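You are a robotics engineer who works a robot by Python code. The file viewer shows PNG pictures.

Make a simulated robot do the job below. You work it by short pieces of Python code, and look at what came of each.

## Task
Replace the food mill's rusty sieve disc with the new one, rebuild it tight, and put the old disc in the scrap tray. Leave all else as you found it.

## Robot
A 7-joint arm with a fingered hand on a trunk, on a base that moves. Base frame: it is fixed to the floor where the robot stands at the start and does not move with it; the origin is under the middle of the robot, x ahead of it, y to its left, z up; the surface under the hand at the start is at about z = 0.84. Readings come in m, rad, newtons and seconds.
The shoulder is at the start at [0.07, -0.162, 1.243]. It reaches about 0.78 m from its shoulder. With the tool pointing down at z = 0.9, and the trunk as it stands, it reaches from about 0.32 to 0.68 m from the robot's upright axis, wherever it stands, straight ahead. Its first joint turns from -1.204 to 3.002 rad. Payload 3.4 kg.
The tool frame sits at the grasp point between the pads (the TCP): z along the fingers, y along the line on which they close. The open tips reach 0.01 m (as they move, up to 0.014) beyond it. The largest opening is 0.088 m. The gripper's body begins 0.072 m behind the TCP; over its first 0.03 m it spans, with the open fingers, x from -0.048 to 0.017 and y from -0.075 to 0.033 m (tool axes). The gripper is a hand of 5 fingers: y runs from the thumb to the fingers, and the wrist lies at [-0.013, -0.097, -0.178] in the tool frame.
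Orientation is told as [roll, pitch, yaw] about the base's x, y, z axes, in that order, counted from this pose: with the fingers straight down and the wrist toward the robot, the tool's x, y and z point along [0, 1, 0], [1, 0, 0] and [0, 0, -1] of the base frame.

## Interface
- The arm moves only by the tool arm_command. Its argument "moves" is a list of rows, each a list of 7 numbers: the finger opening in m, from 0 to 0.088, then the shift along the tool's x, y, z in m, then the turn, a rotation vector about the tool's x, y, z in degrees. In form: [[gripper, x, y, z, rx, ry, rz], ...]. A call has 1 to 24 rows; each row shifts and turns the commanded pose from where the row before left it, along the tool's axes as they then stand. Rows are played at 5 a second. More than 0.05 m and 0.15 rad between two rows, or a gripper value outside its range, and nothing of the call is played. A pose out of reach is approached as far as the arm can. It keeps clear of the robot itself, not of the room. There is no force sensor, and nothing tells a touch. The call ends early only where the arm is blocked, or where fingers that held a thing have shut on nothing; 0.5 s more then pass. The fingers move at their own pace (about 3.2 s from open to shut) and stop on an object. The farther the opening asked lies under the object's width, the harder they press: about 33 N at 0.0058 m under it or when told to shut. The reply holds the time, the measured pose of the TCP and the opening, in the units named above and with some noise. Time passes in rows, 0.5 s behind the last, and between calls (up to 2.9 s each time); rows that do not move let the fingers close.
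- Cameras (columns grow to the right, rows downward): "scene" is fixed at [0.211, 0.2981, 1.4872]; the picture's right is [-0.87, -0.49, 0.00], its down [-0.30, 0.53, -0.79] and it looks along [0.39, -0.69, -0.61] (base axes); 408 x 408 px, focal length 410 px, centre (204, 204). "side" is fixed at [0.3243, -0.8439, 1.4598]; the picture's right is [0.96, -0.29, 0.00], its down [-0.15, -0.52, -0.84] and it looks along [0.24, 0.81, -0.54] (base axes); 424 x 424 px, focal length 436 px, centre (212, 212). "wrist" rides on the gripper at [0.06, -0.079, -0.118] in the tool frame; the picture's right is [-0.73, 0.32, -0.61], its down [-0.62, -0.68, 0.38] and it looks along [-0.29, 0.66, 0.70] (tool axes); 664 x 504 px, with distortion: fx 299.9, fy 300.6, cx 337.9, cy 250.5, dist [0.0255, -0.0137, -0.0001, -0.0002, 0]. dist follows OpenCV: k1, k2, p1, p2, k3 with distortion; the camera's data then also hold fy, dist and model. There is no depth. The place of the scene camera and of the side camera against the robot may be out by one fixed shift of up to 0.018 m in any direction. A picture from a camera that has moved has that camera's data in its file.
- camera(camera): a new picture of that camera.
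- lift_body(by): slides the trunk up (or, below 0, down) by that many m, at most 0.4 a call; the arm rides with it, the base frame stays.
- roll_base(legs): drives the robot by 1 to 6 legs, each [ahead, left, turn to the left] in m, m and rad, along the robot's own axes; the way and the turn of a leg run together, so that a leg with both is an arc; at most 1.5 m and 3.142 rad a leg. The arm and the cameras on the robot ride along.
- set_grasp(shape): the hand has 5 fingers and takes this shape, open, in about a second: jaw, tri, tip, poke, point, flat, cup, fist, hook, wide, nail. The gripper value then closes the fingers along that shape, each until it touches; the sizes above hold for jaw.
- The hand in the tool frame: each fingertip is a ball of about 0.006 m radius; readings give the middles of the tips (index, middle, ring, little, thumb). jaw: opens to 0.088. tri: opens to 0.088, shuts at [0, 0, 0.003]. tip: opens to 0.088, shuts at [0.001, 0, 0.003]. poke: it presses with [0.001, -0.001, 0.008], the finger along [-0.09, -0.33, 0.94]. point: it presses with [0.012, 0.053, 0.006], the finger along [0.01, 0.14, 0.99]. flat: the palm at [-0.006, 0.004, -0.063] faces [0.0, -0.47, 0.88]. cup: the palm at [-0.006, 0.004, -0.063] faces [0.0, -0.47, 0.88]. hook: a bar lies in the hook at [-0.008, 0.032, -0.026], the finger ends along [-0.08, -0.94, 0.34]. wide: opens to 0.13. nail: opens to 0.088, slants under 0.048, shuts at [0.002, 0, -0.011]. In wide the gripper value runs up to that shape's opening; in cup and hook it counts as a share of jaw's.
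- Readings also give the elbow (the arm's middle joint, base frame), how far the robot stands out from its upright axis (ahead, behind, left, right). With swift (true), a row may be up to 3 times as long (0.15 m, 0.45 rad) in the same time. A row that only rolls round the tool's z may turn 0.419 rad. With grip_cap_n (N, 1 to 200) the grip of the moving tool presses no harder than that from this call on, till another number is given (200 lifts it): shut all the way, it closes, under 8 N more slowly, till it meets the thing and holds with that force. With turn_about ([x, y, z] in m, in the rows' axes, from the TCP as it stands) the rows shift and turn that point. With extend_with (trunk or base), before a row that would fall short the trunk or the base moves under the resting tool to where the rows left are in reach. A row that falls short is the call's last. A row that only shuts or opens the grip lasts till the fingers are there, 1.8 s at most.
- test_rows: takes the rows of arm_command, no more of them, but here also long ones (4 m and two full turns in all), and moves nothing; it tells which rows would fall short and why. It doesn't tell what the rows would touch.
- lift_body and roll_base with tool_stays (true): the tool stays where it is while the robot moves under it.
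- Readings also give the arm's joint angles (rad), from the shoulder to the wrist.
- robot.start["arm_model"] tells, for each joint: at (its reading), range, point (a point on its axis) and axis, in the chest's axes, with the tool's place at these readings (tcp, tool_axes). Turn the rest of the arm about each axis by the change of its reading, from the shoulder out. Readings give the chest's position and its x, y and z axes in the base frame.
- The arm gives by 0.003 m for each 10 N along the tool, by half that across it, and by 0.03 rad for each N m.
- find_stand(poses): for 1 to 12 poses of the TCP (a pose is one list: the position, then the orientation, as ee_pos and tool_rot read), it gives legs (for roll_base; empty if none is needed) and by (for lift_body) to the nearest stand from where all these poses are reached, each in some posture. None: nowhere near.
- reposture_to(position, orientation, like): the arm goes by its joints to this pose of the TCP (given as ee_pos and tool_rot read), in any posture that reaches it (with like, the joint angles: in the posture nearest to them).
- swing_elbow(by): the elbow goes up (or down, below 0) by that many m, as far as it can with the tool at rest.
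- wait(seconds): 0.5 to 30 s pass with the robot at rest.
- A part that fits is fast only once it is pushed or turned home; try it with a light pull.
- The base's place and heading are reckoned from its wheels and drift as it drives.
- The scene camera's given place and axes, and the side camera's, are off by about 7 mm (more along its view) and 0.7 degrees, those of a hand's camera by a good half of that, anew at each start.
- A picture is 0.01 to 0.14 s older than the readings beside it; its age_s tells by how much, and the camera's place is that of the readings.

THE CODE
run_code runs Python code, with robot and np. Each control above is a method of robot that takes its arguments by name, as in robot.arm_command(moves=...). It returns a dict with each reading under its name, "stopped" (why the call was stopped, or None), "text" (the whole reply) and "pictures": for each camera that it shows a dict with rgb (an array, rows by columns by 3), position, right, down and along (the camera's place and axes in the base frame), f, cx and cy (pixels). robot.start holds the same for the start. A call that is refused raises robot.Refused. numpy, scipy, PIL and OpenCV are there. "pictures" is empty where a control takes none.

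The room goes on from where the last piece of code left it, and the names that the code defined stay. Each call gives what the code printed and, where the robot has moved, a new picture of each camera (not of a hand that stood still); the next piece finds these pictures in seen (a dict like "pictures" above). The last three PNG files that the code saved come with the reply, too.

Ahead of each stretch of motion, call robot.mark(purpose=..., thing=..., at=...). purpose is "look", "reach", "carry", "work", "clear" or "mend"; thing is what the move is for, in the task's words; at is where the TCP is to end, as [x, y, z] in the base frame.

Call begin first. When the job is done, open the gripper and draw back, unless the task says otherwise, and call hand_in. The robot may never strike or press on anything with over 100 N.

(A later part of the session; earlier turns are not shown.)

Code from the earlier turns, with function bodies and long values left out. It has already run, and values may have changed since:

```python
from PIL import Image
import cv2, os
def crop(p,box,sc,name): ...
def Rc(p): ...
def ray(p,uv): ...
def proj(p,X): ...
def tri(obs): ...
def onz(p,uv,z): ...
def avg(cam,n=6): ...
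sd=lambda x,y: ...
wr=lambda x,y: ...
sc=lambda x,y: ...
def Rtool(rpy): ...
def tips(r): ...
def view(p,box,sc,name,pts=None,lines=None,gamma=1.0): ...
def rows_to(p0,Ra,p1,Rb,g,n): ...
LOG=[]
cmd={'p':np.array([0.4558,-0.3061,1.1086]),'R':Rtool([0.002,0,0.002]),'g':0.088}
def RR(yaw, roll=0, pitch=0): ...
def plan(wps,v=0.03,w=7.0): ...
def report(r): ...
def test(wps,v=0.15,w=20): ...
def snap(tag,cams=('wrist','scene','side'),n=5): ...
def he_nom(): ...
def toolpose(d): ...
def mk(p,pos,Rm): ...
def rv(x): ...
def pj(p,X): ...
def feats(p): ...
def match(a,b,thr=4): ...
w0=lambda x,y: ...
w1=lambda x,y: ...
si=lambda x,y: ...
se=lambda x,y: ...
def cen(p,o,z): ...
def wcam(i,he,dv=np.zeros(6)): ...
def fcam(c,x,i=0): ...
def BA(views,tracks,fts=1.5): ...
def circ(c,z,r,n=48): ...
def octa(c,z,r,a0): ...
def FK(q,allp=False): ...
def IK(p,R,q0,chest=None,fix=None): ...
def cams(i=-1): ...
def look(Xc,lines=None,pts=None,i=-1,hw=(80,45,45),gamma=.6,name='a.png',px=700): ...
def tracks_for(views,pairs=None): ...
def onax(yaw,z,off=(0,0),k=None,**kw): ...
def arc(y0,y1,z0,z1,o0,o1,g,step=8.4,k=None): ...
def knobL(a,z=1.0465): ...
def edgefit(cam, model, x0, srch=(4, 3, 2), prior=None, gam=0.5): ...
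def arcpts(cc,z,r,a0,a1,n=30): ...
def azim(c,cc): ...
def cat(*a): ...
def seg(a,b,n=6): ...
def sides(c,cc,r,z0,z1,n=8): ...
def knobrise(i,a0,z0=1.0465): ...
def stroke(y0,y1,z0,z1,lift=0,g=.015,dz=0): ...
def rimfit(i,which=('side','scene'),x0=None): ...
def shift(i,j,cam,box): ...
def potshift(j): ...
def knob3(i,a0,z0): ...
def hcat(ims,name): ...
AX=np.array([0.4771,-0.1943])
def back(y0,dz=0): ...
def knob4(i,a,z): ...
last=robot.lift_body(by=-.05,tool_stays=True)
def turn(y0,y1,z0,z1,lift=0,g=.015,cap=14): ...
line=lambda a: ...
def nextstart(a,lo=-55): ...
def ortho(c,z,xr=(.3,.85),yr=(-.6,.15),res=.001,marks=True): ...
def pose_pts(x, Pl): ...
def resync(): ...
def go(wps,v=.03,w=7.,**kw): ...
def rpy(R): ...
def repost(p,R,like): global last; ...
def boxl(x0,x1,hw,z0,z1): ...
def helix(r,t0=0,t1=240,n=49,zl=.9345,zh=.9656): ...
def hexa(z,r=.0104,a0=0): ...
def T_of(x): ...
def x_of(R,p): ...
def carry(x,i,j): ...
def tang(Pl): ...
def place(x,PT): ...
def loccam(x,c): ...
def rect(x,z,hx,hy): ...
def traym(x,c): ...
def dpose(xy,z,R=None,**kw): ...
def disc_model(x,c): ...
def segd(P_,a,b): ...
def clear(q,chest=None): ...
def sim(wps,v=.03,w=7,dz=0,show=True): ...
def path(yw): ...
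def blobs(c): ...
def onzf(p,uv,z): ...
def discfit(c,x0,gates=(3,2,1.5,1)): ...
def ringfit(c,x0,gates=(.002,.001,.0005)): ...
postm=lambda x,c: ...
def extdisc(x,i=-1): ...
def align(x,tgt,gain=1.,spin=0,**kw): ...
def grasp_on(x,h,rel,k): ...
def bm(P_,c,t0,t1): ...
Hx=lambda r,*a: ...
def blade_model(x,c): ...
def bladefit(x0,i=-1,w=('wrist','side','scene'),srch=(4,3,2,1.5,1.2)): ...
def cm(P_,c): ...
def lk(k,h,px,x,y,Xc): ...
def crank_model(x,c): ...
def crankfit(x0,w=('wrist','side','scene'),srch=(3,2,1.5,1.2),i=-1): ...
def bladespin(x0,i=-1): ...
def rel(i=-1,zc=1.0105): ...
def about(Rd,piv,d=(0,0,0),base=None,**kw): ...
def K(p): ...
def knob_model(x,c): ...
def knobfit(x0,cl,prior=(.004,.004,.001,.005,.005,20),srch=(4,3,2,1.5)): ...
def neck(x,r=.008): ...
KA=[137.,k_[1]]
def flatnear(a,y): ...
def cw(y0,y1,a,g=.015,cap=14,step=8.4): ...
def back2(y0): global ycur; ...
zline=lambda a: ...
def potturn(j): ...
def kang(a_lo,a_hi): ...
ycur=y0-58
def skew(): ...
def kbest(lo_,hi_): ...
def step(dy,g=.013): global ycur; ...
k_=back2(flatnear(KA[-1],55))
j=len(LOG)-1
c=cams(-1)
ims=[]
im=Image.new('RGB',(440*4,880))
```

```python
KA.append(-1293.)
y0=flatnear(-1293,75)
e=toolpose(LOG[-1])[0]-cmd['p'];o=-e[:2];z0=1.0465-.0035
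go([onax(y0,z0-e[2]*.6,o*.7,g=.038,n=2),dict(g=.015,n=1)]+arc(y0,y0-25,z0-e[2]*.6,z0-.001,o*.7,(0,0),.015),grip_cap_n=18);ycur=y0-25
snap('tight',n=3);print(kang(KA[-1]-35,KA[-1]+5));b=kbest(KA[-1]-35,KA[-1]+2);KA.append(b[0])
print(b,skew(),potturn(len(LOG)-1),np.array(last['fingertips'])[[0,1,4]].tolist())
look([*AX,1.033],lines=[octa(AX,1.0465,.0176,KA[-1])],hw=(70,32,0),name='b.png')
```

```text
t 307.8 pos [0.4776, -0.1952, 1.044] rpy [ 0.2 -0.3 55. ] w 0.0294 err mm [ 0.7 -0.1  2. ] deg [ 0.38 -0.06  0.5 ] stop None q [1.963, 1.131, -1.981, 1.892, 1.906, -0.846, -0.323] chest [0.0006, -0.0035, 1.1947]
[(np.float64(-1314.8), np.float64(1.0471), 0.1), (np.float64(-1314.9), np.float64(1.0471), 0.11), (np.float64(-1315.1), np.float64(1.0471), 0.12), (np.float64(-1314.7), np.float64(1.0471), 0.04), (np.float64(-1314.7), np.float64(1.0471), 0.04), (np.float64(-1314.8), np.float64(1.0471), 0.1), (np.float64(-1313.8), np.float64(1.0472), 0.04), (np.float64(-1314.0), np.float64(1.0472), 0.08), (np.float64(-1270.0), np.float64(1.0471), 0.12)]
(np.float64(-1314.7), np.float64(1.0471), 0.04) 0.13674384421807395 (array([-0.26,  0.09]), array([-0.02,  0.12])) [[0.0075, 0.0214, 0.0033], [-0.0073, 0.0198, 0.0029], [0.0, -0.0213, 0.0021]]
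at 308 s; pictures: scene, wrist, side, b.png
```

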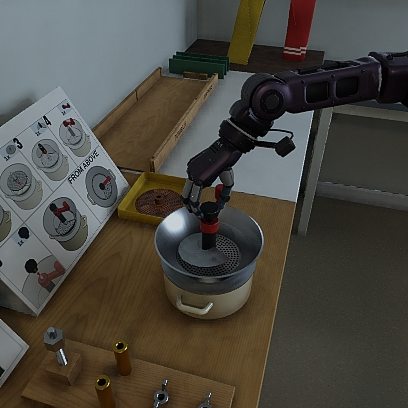

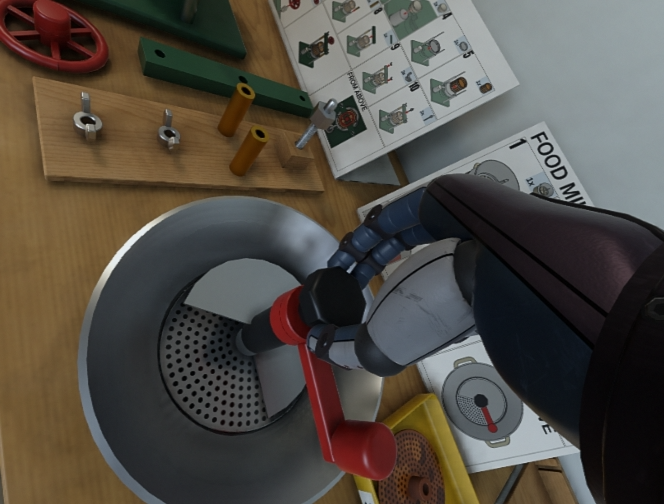

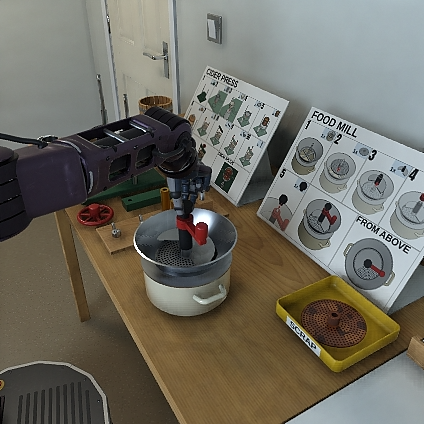

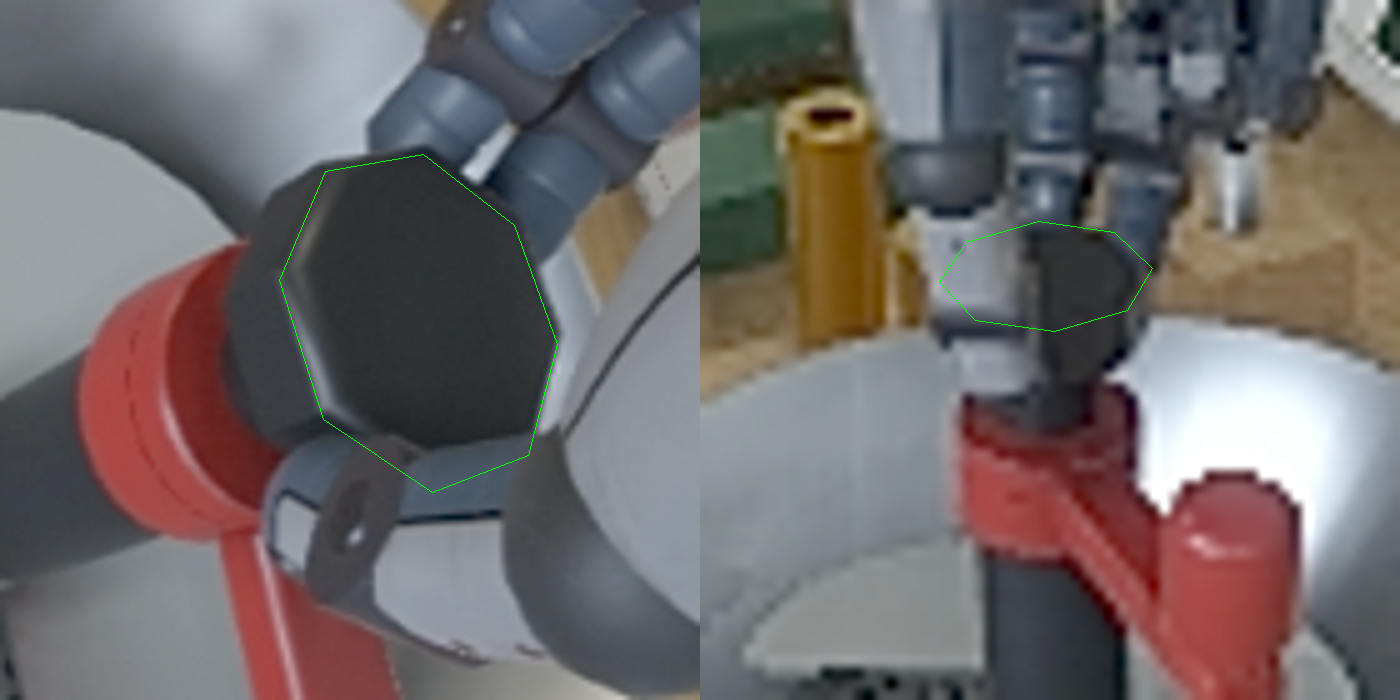

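```python
for it in range(5):
    d,pm=step(25,g=.015)
    if d<18 or pm>.7 or abs(skew())>10: break
x_=crankfit(np.array([.4771,-.1948,1.002,.0,.02,-80]),w=('side','scene'))
look([*AX,1.033],lines=[octa(AX,1.0465,.0176,KA[-1])],hw=(70,32,0),name='b.png')
```

```text
t 308.9 pos [0.4764, -0.1945, 1.0432] rpy [ 0.1 -0.2 29.9] w 0.026 err mm [-0.2  0.5  1.3] deg [ 0.16 -0.17  0.35] stop None q [2.091, 1.134, -2.105, 2.075, 1.443, -0.824, 0.482] chest [0.0003, -0.0017, 1.1931]
yaw 30 knob (np.float64(-1333.0), np.float64(1.0465), 0.09) moved 18.3 skew 5.3 pot (array([-0.25,  0.07]), array([-0.02,  0.12])) [[0.0082, 0.0191, 0.0027], [-0.0073, 0.0198, 0.0029], [-0.0032, -0.0201, 0.0022]]
t 310.1 pos [0.4765, -0.1945, 1.0433] rpy [ 0.5 -0.2  5.2] w 0.0246 err mm [0.2 0.2 1.5] deg [ 0.47 -0.13  0.66] stop None q [2.105, 1.065, -2.115, 2.185, 1.138, -1.038, 1.166] chest [0.0, -0.0033, 1.1933]
yaw 4 knob (np.float64(-1350.1), np.float64(1.0467), 0.07) moved 17.1 skew 7.0 pot (array([-0.24,  0.04]), array([-0.03,  0.12])) [[0.0089, 0.0195, 0.0026], [-0.0073, 0.0198, 0.0029], [-0.0041, -0.02, 0.0029]]
('side', 'scene') [ 0.4771 -0.1941  1.0016] tilt [0.24 2.27] spin -81.1 0.1
at 310 s; pictures: scene, wrist, side, b.png
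```

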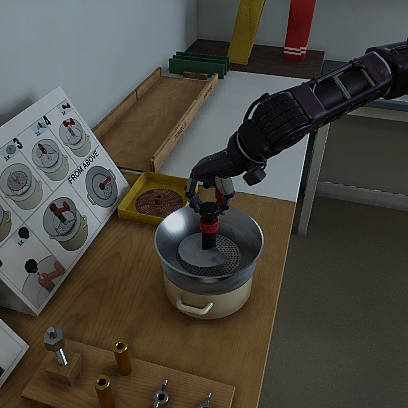

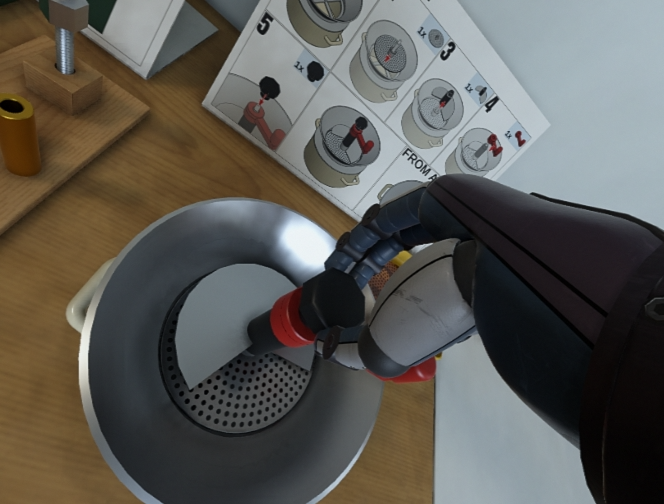

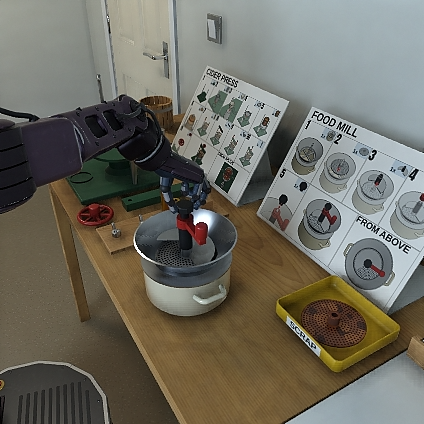

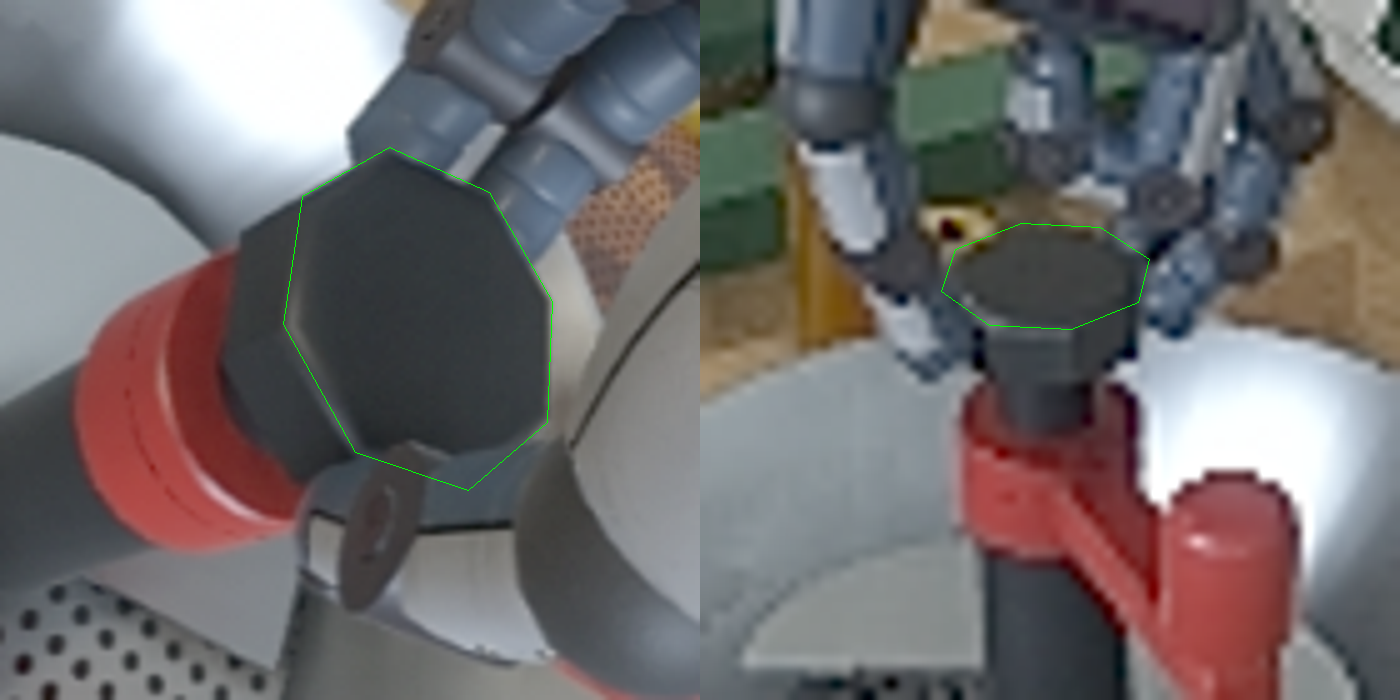

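```python
for it in range(3):
    d,pm=step(25,g=.015)
    if d<11 or pm>.7 or abs(skew())>16: break
x_=crankfit(np.array([.4771,-.1948,1.002,.0,.02,-80]),w=('side','scene'))
print(kang(KA[-1]-20,KA[-1]+20))
look([*AX,1.033],lines=[octa(AX,1.0465,.0176,KA[-1])],hw=(70,32,0),name='b.png')
```

```text
t 311.2 pos [0.4736, -0.1979, 1.0453] rpy [  0.2  -0.3 -20.1] w 0.0231 err mm [-2.6 -3.6  3.6] deg [ 0.12 -0.35  0.45] stop None q [2.115, 0.918, -2.131, 2.206, 1.096, -1.321, 1.702] chest [-0.0021, -0.0048, 1.1926]
yaw -20 knob (np.float64(-1355.9), np.float64(1.0434), 0.06) moved 5.8 skew 1.5 pot (array([-6.79,  0.06]), array([-3.84,  1.25])) [[0.0061, 0.0191, 0.003], [-0.0086, 0.0148, 0.0021], [-0.0022, -0.0194, 0.0019]]
('side', 'scene') [ 0.4717 -0.1902  1.0022] tilt [ 0.17 15.86] spin -84.8 0.08
[(np.float64(-1381.9), np.float64(1.0486), 0.01), (np.float64(-1355.6), np.float64(1.0431), 0.23), (np.float64(-1368.8), np.float64(1.0436), 0.24), (np.float64(-1355.8), np.float64(1.0431), 0.18), (np.float64(-1355.8), np.float64(1.0431), 0.15), (np.float64(-1355.6), np.float64(1.0431), 0.22), (np.float64(-1355.7), np.float64(1.0432), 0.13), (np.float64(-1355.9), np.float64(1.0432), 0.14), (np.float64(-1356.0), np.float64(1.0431), 0.12)]
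at 311 s; pictures: scene, wrist, side, b.png
```

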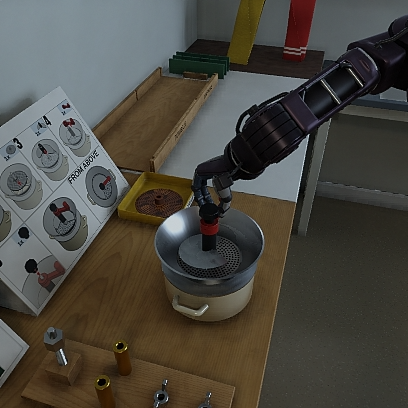

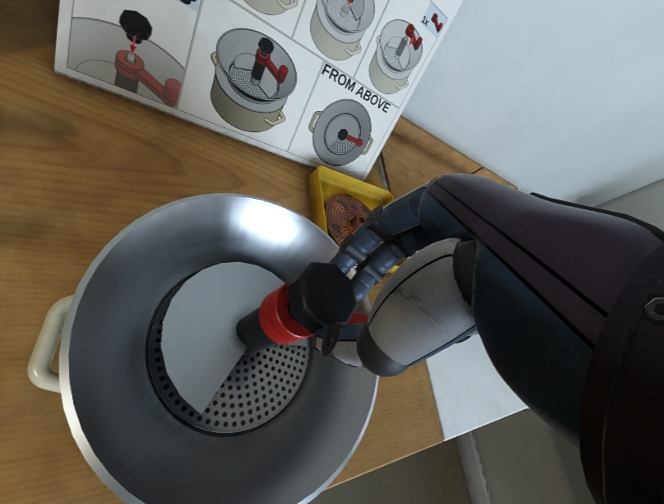

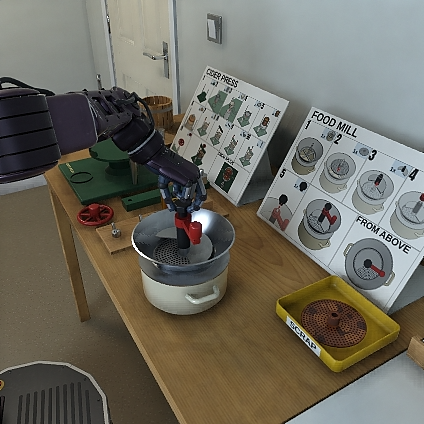

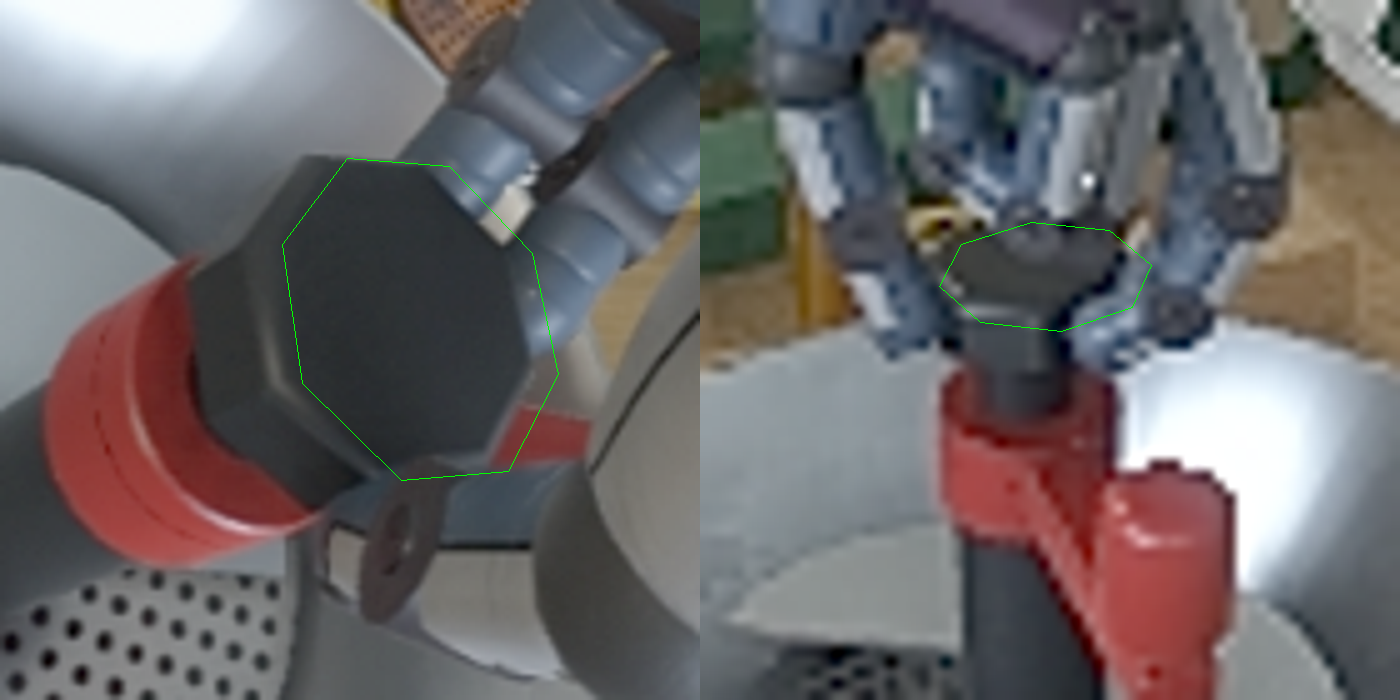

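```python
robot.mark(purpose='clear',thing='knob',at=[0.476,-0.194,1.042])
go([dict(g=.052,n=1)])
snap('released',n=8);j=len(LOG)-1
print(potturn(j))
c=cams(-1);az=azim(c['wrist'],AX)
def rimxy(i,x0):
    c=cams(i)['wrist'];az=azim(c,AX)
    return edgefit(c,lambda x,c:cat(arcpts(x,.9795,.098,az+60,az+140,30),arcpts(x,.9795,.098,az-140,az-60,30)),x0,srch=(6,4,2,1.5,1.5))
print(rimxy(-1,AX),rimxy(2,AX))
look([*AX,1.0],lines=[circ(AX,.9795,.098)],hw=(200,75,75),name='b.png')
look([*AX,1.0],lines=[circ(AX,.9795,.098)],hw=(200,75,75),i=2,name='c.png')
```

```text
t 312.9 pos [0.4784, -0.194, 1.0443] rpy [  0.5  -0.1 -20.2] w 0.0534 err mm [2.2 0.3 2.6] deg [ 0.41 -0.21  0.33] stop None q [2.112, 0.915, -2.129, 2.201, 1.098, -1.318, 1.705] chest [0.0011, -0.0024, 1.1944]
(array([-7.34,  0.56]), array([-3.21,  1.7 ]))
(array([ 0.47079183, -0.18870508]), 0.4) (array([ 0.4758212 , -0.19258709]), 0.25)
at 313 s; pictures: scene, wrist, side
```

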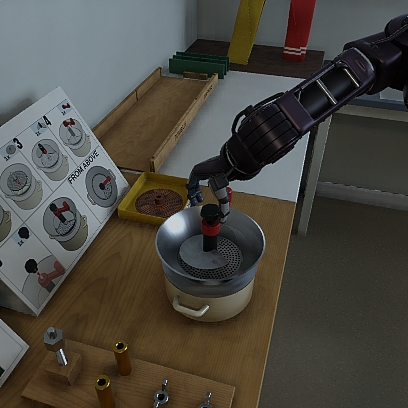

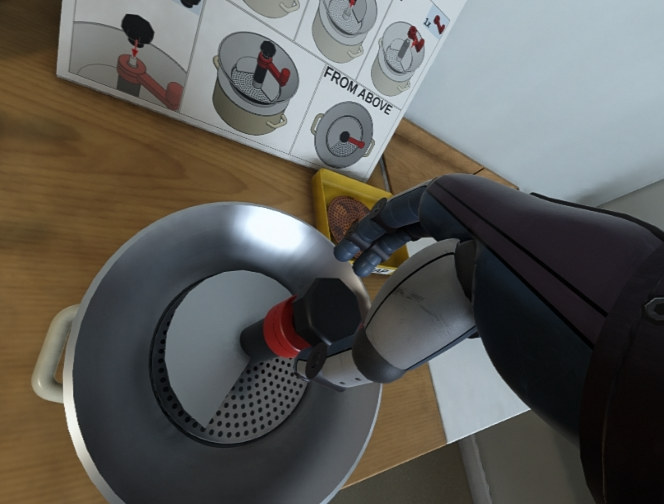

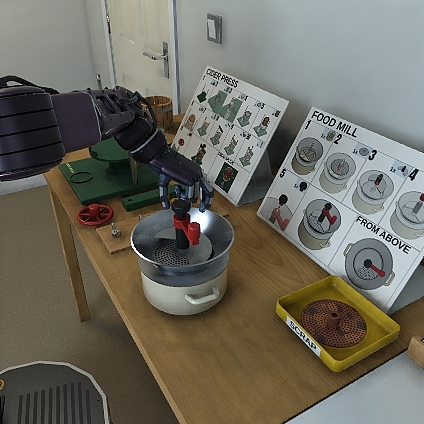

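View /workdir/runs/start0/b.png

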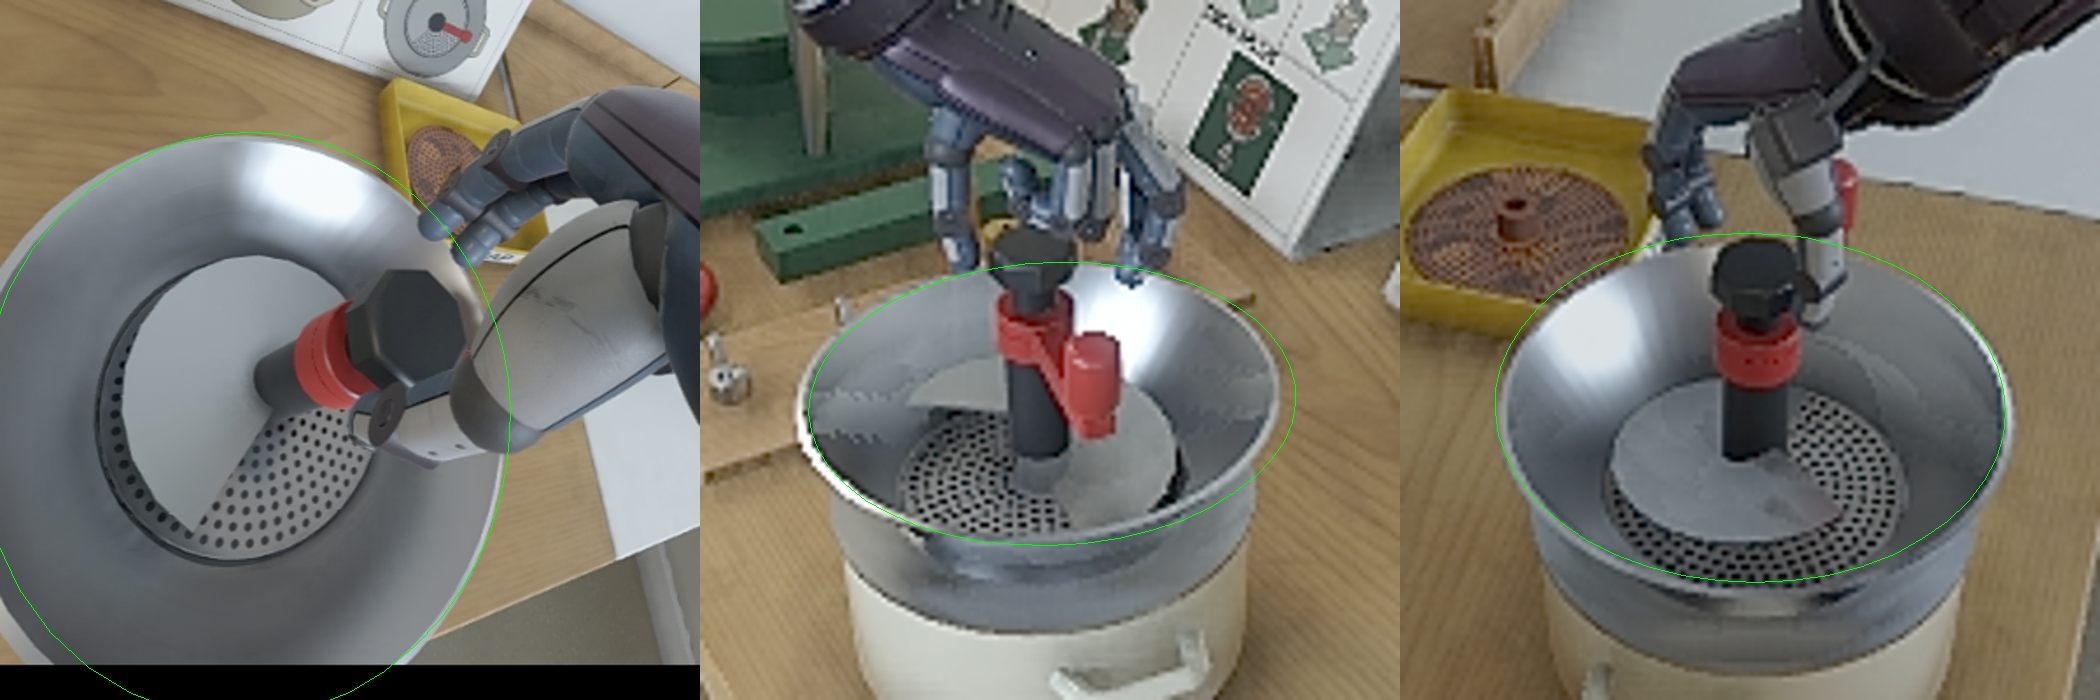

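View /workdir/runs/start0/c.png

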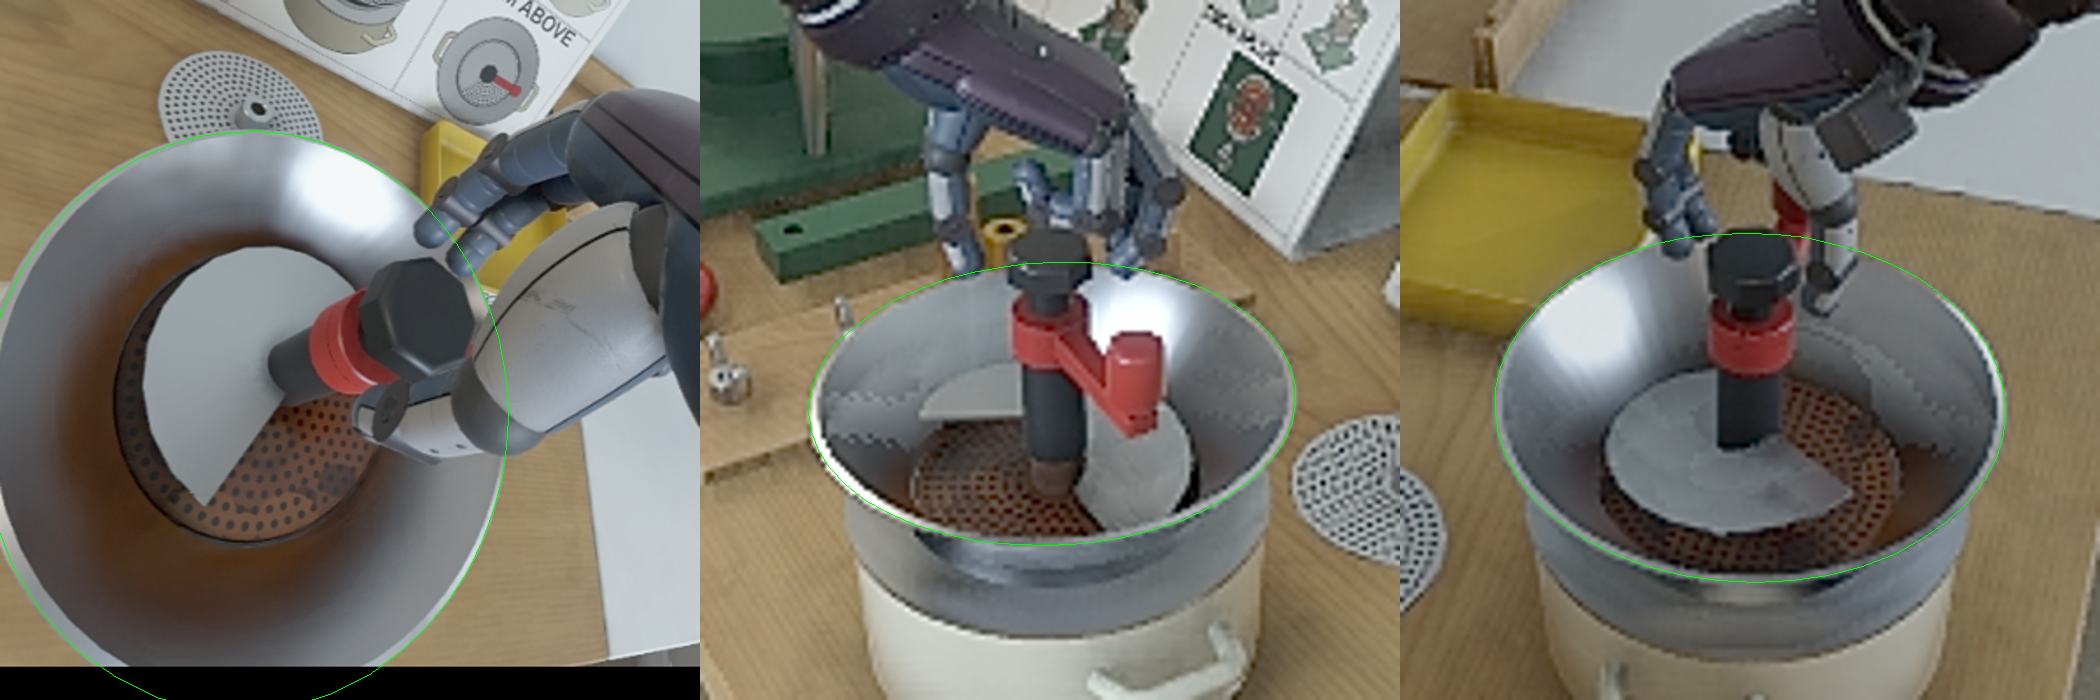

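```python
def measure(i,xy0,a0s):
    c=cams(i);w=c['wrist'];az=azim(w,xy0)
    rm=lambda x,c:cat(arcpts(x,.9795,x[2],az+40,az+150,50),arcpts(x,.9795,x[2],az-170,az-50,50))
    xr,e=edgefit(w,lambda x,c:cat(arcpts(x[:2],.9795,x[2],az+60,az+140,50),arcpts(x[:2],.9795,x[2],az-160,az-60,50)),[*xy0,.098],srch=(2,1.5,1.5,1.2))
    xs,es=edgefit([c['side'],c['scene']],lambda x,cc:cat(arcpts(x[:2],.9795,x[2],azim(cc,xy0)+70,azim(cc,xy0)+150,40),arcpts(x[:2],.9795,x[2],azim(cc,xy0)-150,azim(cc,xy0)-70,40)),[*xy0,.098],srch=(1.5,1.2,1,1))
    print('rim wrist',xr.round(4),e,'fixed',xs.round(4),es)
    out=[]
    for a in a0s:
        ks=[k for k in range(8) if np.cos(np.radians(a+45*k+22.5-az))<-.1]
        sv=np.array([-np.sin(np.radians(az)),np.cos(np.radians(az))])
        def m(x,c):
            o=octa(xr[:2]+x[2]*sv,x[0],.0176,x[1]);return cat(*[seg(o[k],o[k+1]) for k in ks])
        k,e2=edgefit(w,m,[1.0463,a,0],prior=np.array([1,100,.002]),srch=(4,3,2,1.5));out.append((k.round(4).tolist(),e2))
    print(out)
    return xr,xs
measure(2,AX,[13]);measure(3,AX,[13]);xr,xs=measure(-1,np.array([.472,-.1895]),[0,10,20,30,40])
j=len(LOG)-1
for ref in (0,2):
  for cam in ('side','scene'):
    c=cams(ref)[cam]
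    o_=[]
    for X_,hx,hy in(([*AX,1.040],9,7),([*AX,.965],9,7)):
        u,v=pj(c,np.array(X_))[0].round().astype(int)
        a_=cv2.cvtColor(LOG[ref][cam]['rgb'],cv2.COLOR_RGB2GRAY).astype(np.float32);b_=cv2.cvtColor(LOG[j][cam]['rgb'],cv2.COLOR_RGB2GRAY).astype(np.float32)
        pr=pj(c,np.array([*xs[:2],X_[2]]))[0]-pj(c,np.array(X_))[0]
        M_=np.array([[1,0,u-hx+pr[0]],[0,1,v-hy+pr[1]]],np.float32)
        cc,M_=cv2.findTransformECC(a_[v-hy:v+hy,u-hx:u+hx],b_,M_,cv2.MOTION_TRANSLATION,(3,100,1e-6),None,3)
        o_.append(((M_[:,2]-[u-hx,v-hy]-pr).round(2).tolist(),round(cc,3)))
    print(ref,cam,o_)
look([*xs[:2],1.02],hw=(80,32,32),name='b.png')
look([*AX,1.02],hw=(80,32,32),i=2,name='c.png')
```

```text
rim wrist [ 0.4776 -0.1937  0.0984] 0.06 fixed [ 0.4772 -0.1948  0.0976] 0.13
[([1.0467, 12.8203, -0.0002], 0.19)]
rim wrist [ 0.4777 -0.1938  0.0984] 0.05 fixed [ 0.4772 -0.1948  0.0976] 0.12
[([1.0467, 12.899, -0.0001], 0.13)]
rim wrist [ 0.4725 -0.1902  0.0983] 0.06 fixed [ 0.4721 -0.1906  0.0976] 0.12
[([1.0467, -5.0097, -0.0002], 0.03), ([1.0464, -6.1015, -0.0009], 0.11), ([1.0467, 39.8919, -0.0002], 0.06), ([1.0467, 40.1771, -0.0002], 0.02), ([1.0467, 39.8733, -0.0002], 0.04)]
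0 side [([-0.29, 0.04], 0.831), ([-0.68, 1.3], 0.855)]
0 scene [([0.26, 0.5], 0.644), ([-0.48, -0.07], 0.934)]
2 side [([-0.35, 0.07], 0.841), ([-0.69, 1.32], 0.855)]
2 scene [([0.12, 0.43], 0.67), ([-0.52, -0.09], 0.932)]
at 313 s; pictures: none, as the robot has not moved
```

View /workdir/runs/start0/b.png

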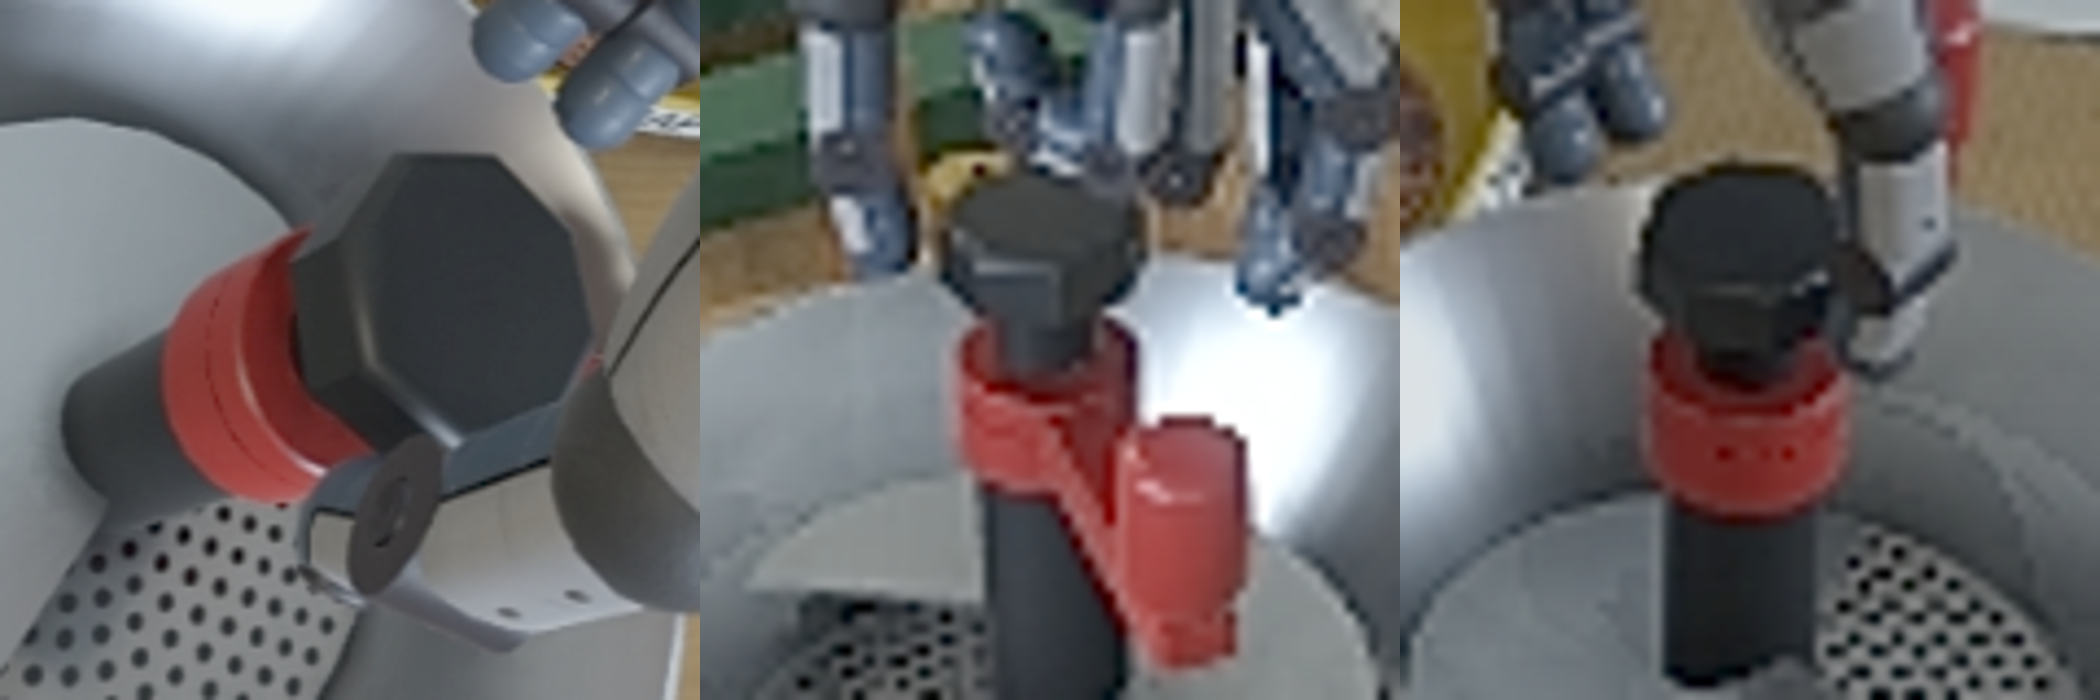

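View /workdir/runs/start0/c.png

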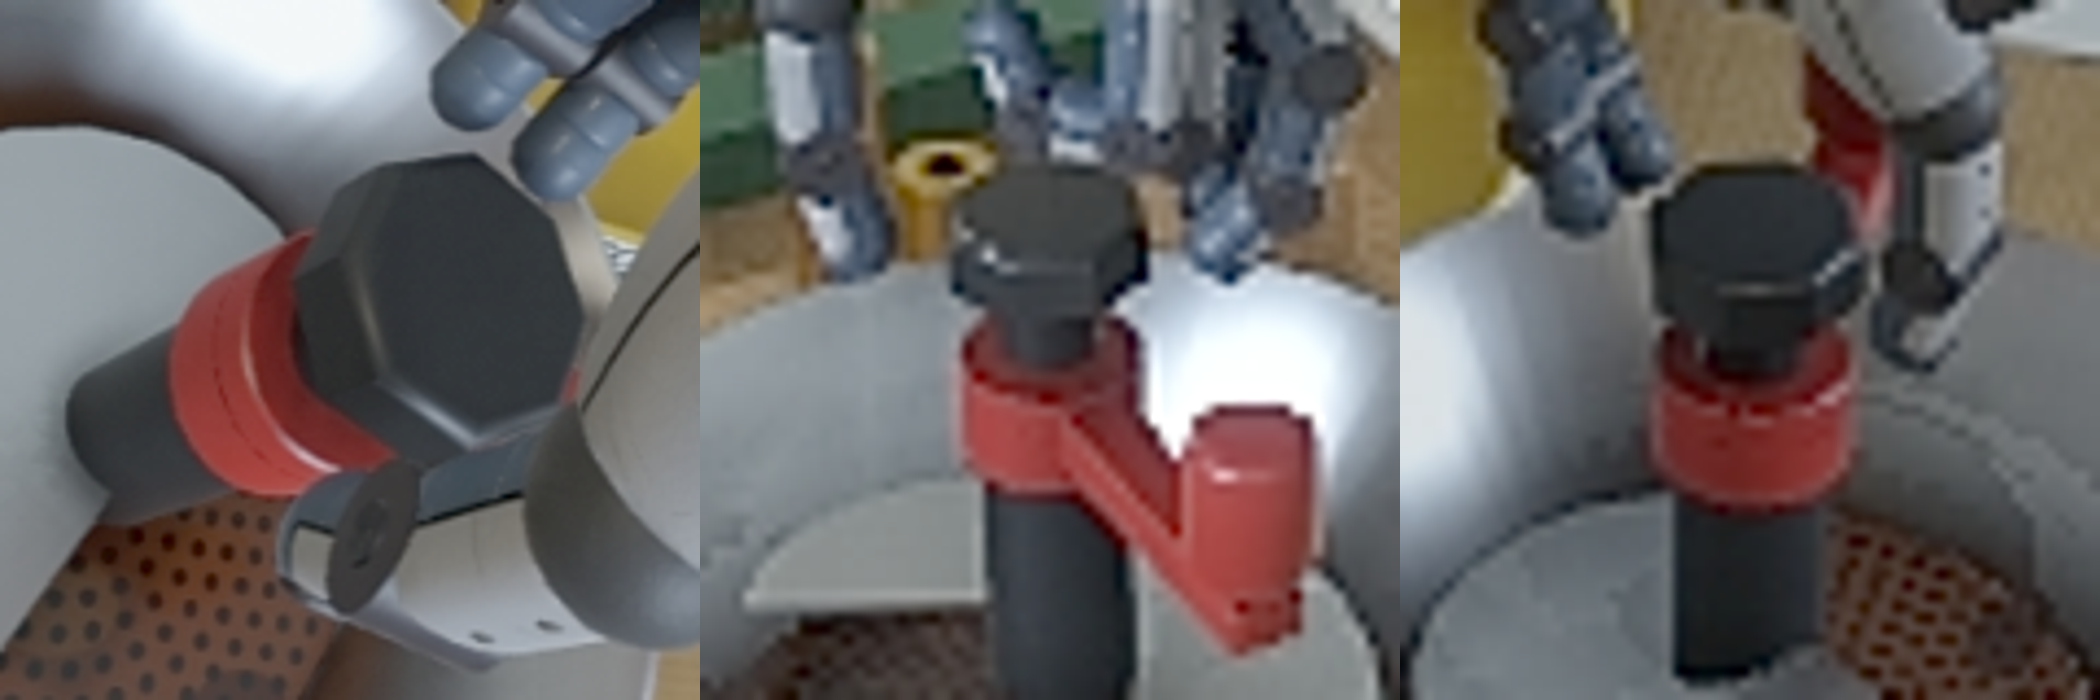

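```python
AX0=np.array(AX);AX=np.array([.4720,-.1905]);jr=len(LOG)-1
def potturn2(j):
    return np.round(shift(jr,j,'side',(184,284,224,308)),2),np.round(shift(jr,j,'scene',(168,295,214,321)),2)
robot.mark(purpose='work',thing='knob',at=[0.471,-0.191,1.043])
y0=17.5
go([onax(-13,1.042,n=1),onax(y0,1.042,g=.046,n=4)]);ycur=y0
snap('nip0',n=3);k_=knob4(-1,-5,1.0467)
tp_,Rt_=toolpose(LOG[-1]);print(tp_,Rt_.T@(np.array([*AX,1.0466])-tp_),potturn2(len(LOG)-1))
```

```text
t 314.3 pos [0.4728, -0.191, 1.0435] rpy [ 0.1 -0.6 17.8] w 0.0454 err mm [1.5 0.  1.5] deg [ 0.28 -0.51  0.26] stop None q [2.136, 1.105, -2.15, 2.164, 1.239, -0.902, 0.876] chest [0.0011, -0.0023, 1.193]
axis [ 0.4714 -0.1897] knob [ 1.0466 -4.5171 -0.0001] 0.11
[ 0.47250984 -0.19140742  1.04368748] [ 0.00102534 -0.00017967 -0.00291247] (array([-0.01,  0.01]), array([-0.02,  0.  ]))
at 314 s; pictures: scene, wrist, side
```

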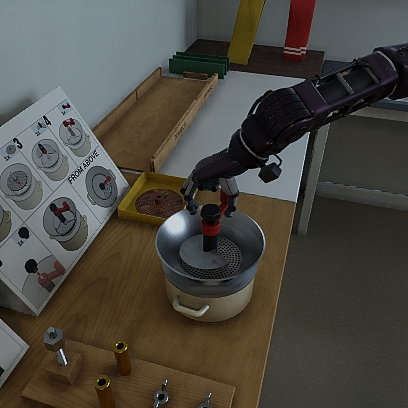

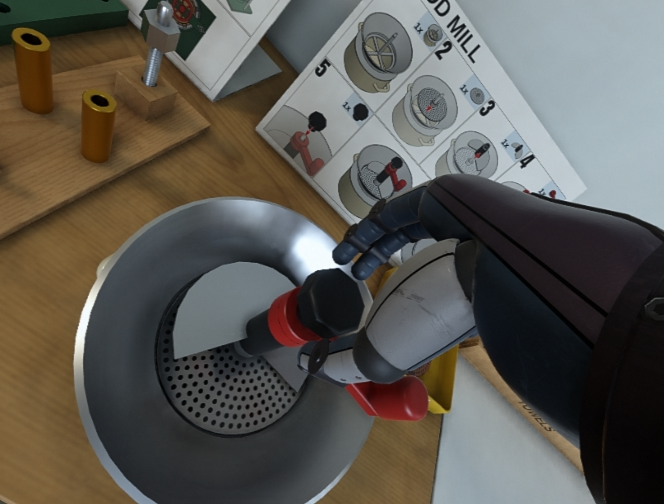

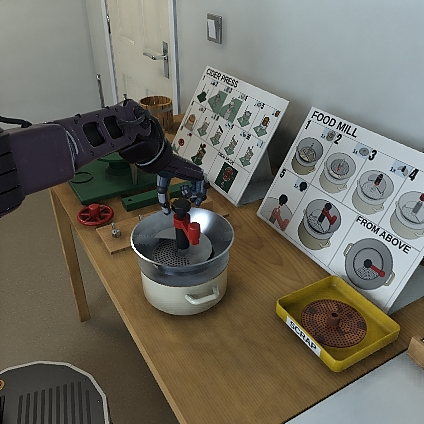

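```python
o=np.array([-.0012,.0011])
go([onax(y0,1.042,o,g=.038,n=1),dict(g=.015,n=1)]+arc(y0,y0-15,1.0415,1.0405,o,o,.015,step=5),grip_cap_n=24);ycur=y0-15
snap('nip1',n=3);print(kang(-22,-2));print(skew(),potturn2(len(LOG)-1),np.array(last['fingertips'])[[0,1,4]].tolist())
tp_,Rt_=toolpose(LOG[-1]);print(tp_,Rt_.T@(np.array([*AX,1.0466])-tp_))
look([*AX,1.033],lines=[octa(AX,1.0465,.0176,-4.7)],hw=(70,32,0),name='b.png')
```

```text
t 316.2 pos [0.4702, -0.1881, 1.0448] rpy [ 0.3 -0.5  3.4] w 0.0244 err mm [0.2 1.6 4.3] deg [ 0.37 -0.44  0.94] stop None q [2.14, 1.047, -2.15, 2.222, 1.114, -1.056, 1.251] chest [-0.0, -0.0007, 1.1929]
[(np.float64(-5.3), np.float64(1.0464), 0.11), (np.float64(-5.1), np.float64(1.0464), 0.11), (np.float64(-4.5), np.float64(1.0464), 0.09), (np.float64(-4.8), np.float64(1.0464), 0.12), (np.float64(-4.5), np.float64(1.0464), 0.13)]
9.897288137451014 (array([-0.02,  0.01]), array([-0.02,  0.01])) [[0.008, 0.0193, 0.0025], [-0.0056, 0.0207, 0.0026], [-0.0055, -0.0184, 0.0016]]
[ 0.46946161 -0.18811114  1.04501557] [-0.00253146  0.00240031 -0.00157819]
at 316 s; pictures: scene, wrist, side, b.png
```

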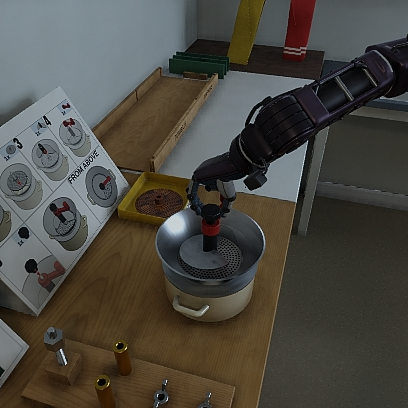

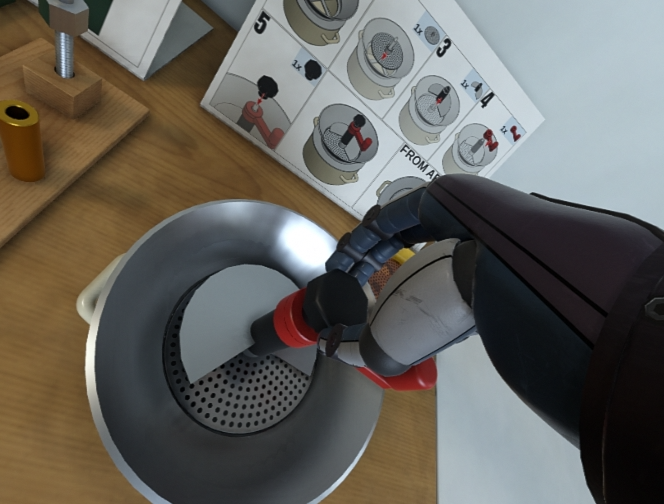

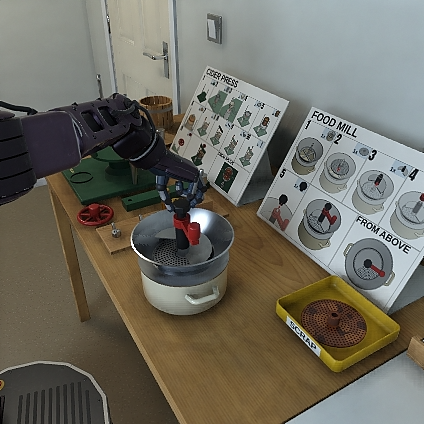

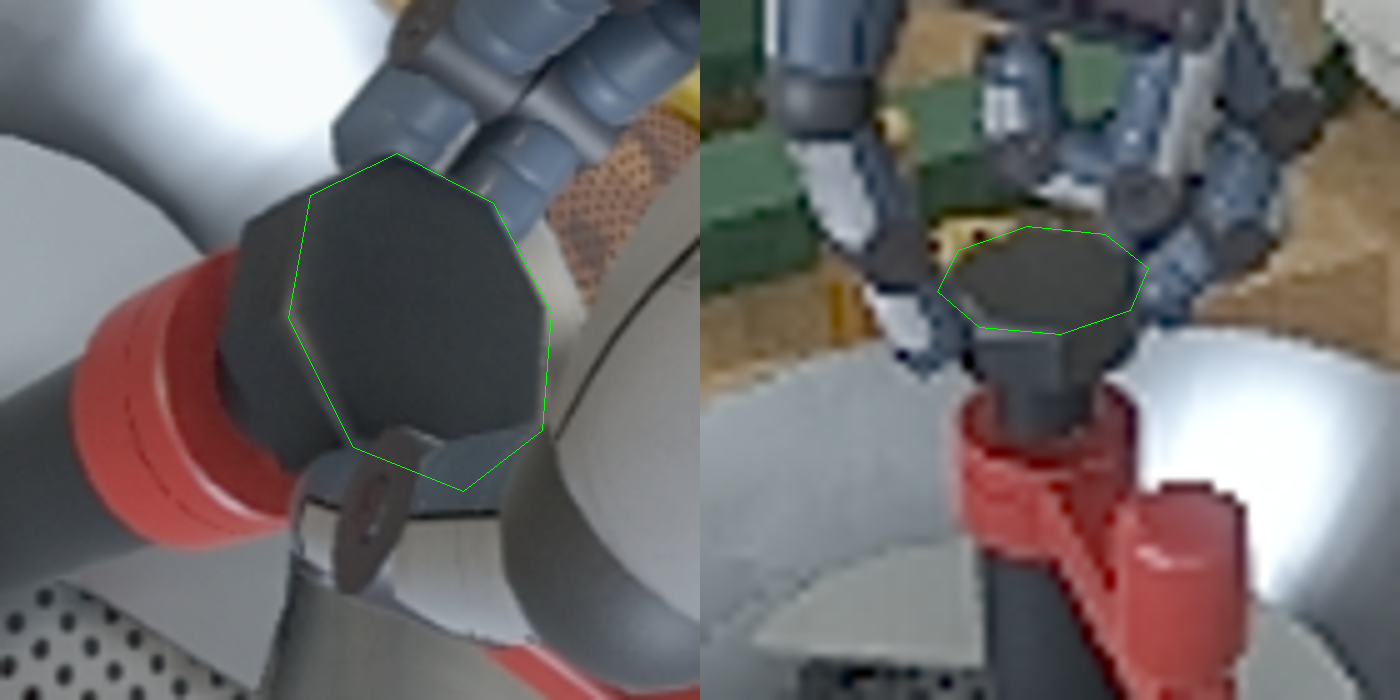

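```python
go(arc(ycur,ycur-10,1.0405,1.0405,o,o,.015,step=5));ycur-=10
snap('nip2',n=3);print(kang(-22,-2));print(skew(),potturn2(len(LOG)-1),np.array(last['fingertips'])[[0,1,4]].tolist())
tp_,Rt_=toolpose(LOG[-1]);print(tp_,Rt_.T@(np.array([*AX,1.0466])-tp_))
look([*AX,1.033],lines=[octa(AX,1.0465,.0176,-4.7)],hw=(70,32,0),name='b.png')
```

```text
t 317.2 pos [0.4703, -0.1878, 1.0447] rpy [ 0.4 -0.5 -6.2] w 0.0232 err mm [0.3 1.8 4.2] deg [ 0.34 -0.5   1.31] stop None q [2.122, 0.997, -2.131, 2.236, 1.082, -1.178, 1.463] chest [0.0002, -0.001, 1.1929]
[(np.float64(-5.6), np.float64(1.0463), 0.11), (np.float64(-5.9), np.float64(1.0464), 0.1), (np.float64(-4.0), np.float64(1.0462), 0.13), (np.float64(-4.1), np.float64(1.0462), 0.14), (np.float64(-4.0), np.float64(1.0462), 0.18)]
10.752826279905758 (array([-0.02,  0.01]), array([-0.01,  0.01])) [[0.0092, 0.0181, 0.0024], [-0.0079, 0.0214, 0.0032], [-0.0065, -0.0179, 0.0014]]
[ 0.46969855 -0.18774614  1.0443597 ] [-0.00247364  0.00260131 -0.00223912]
at 317 s; pictures: scene, wrist, side, b.png
```

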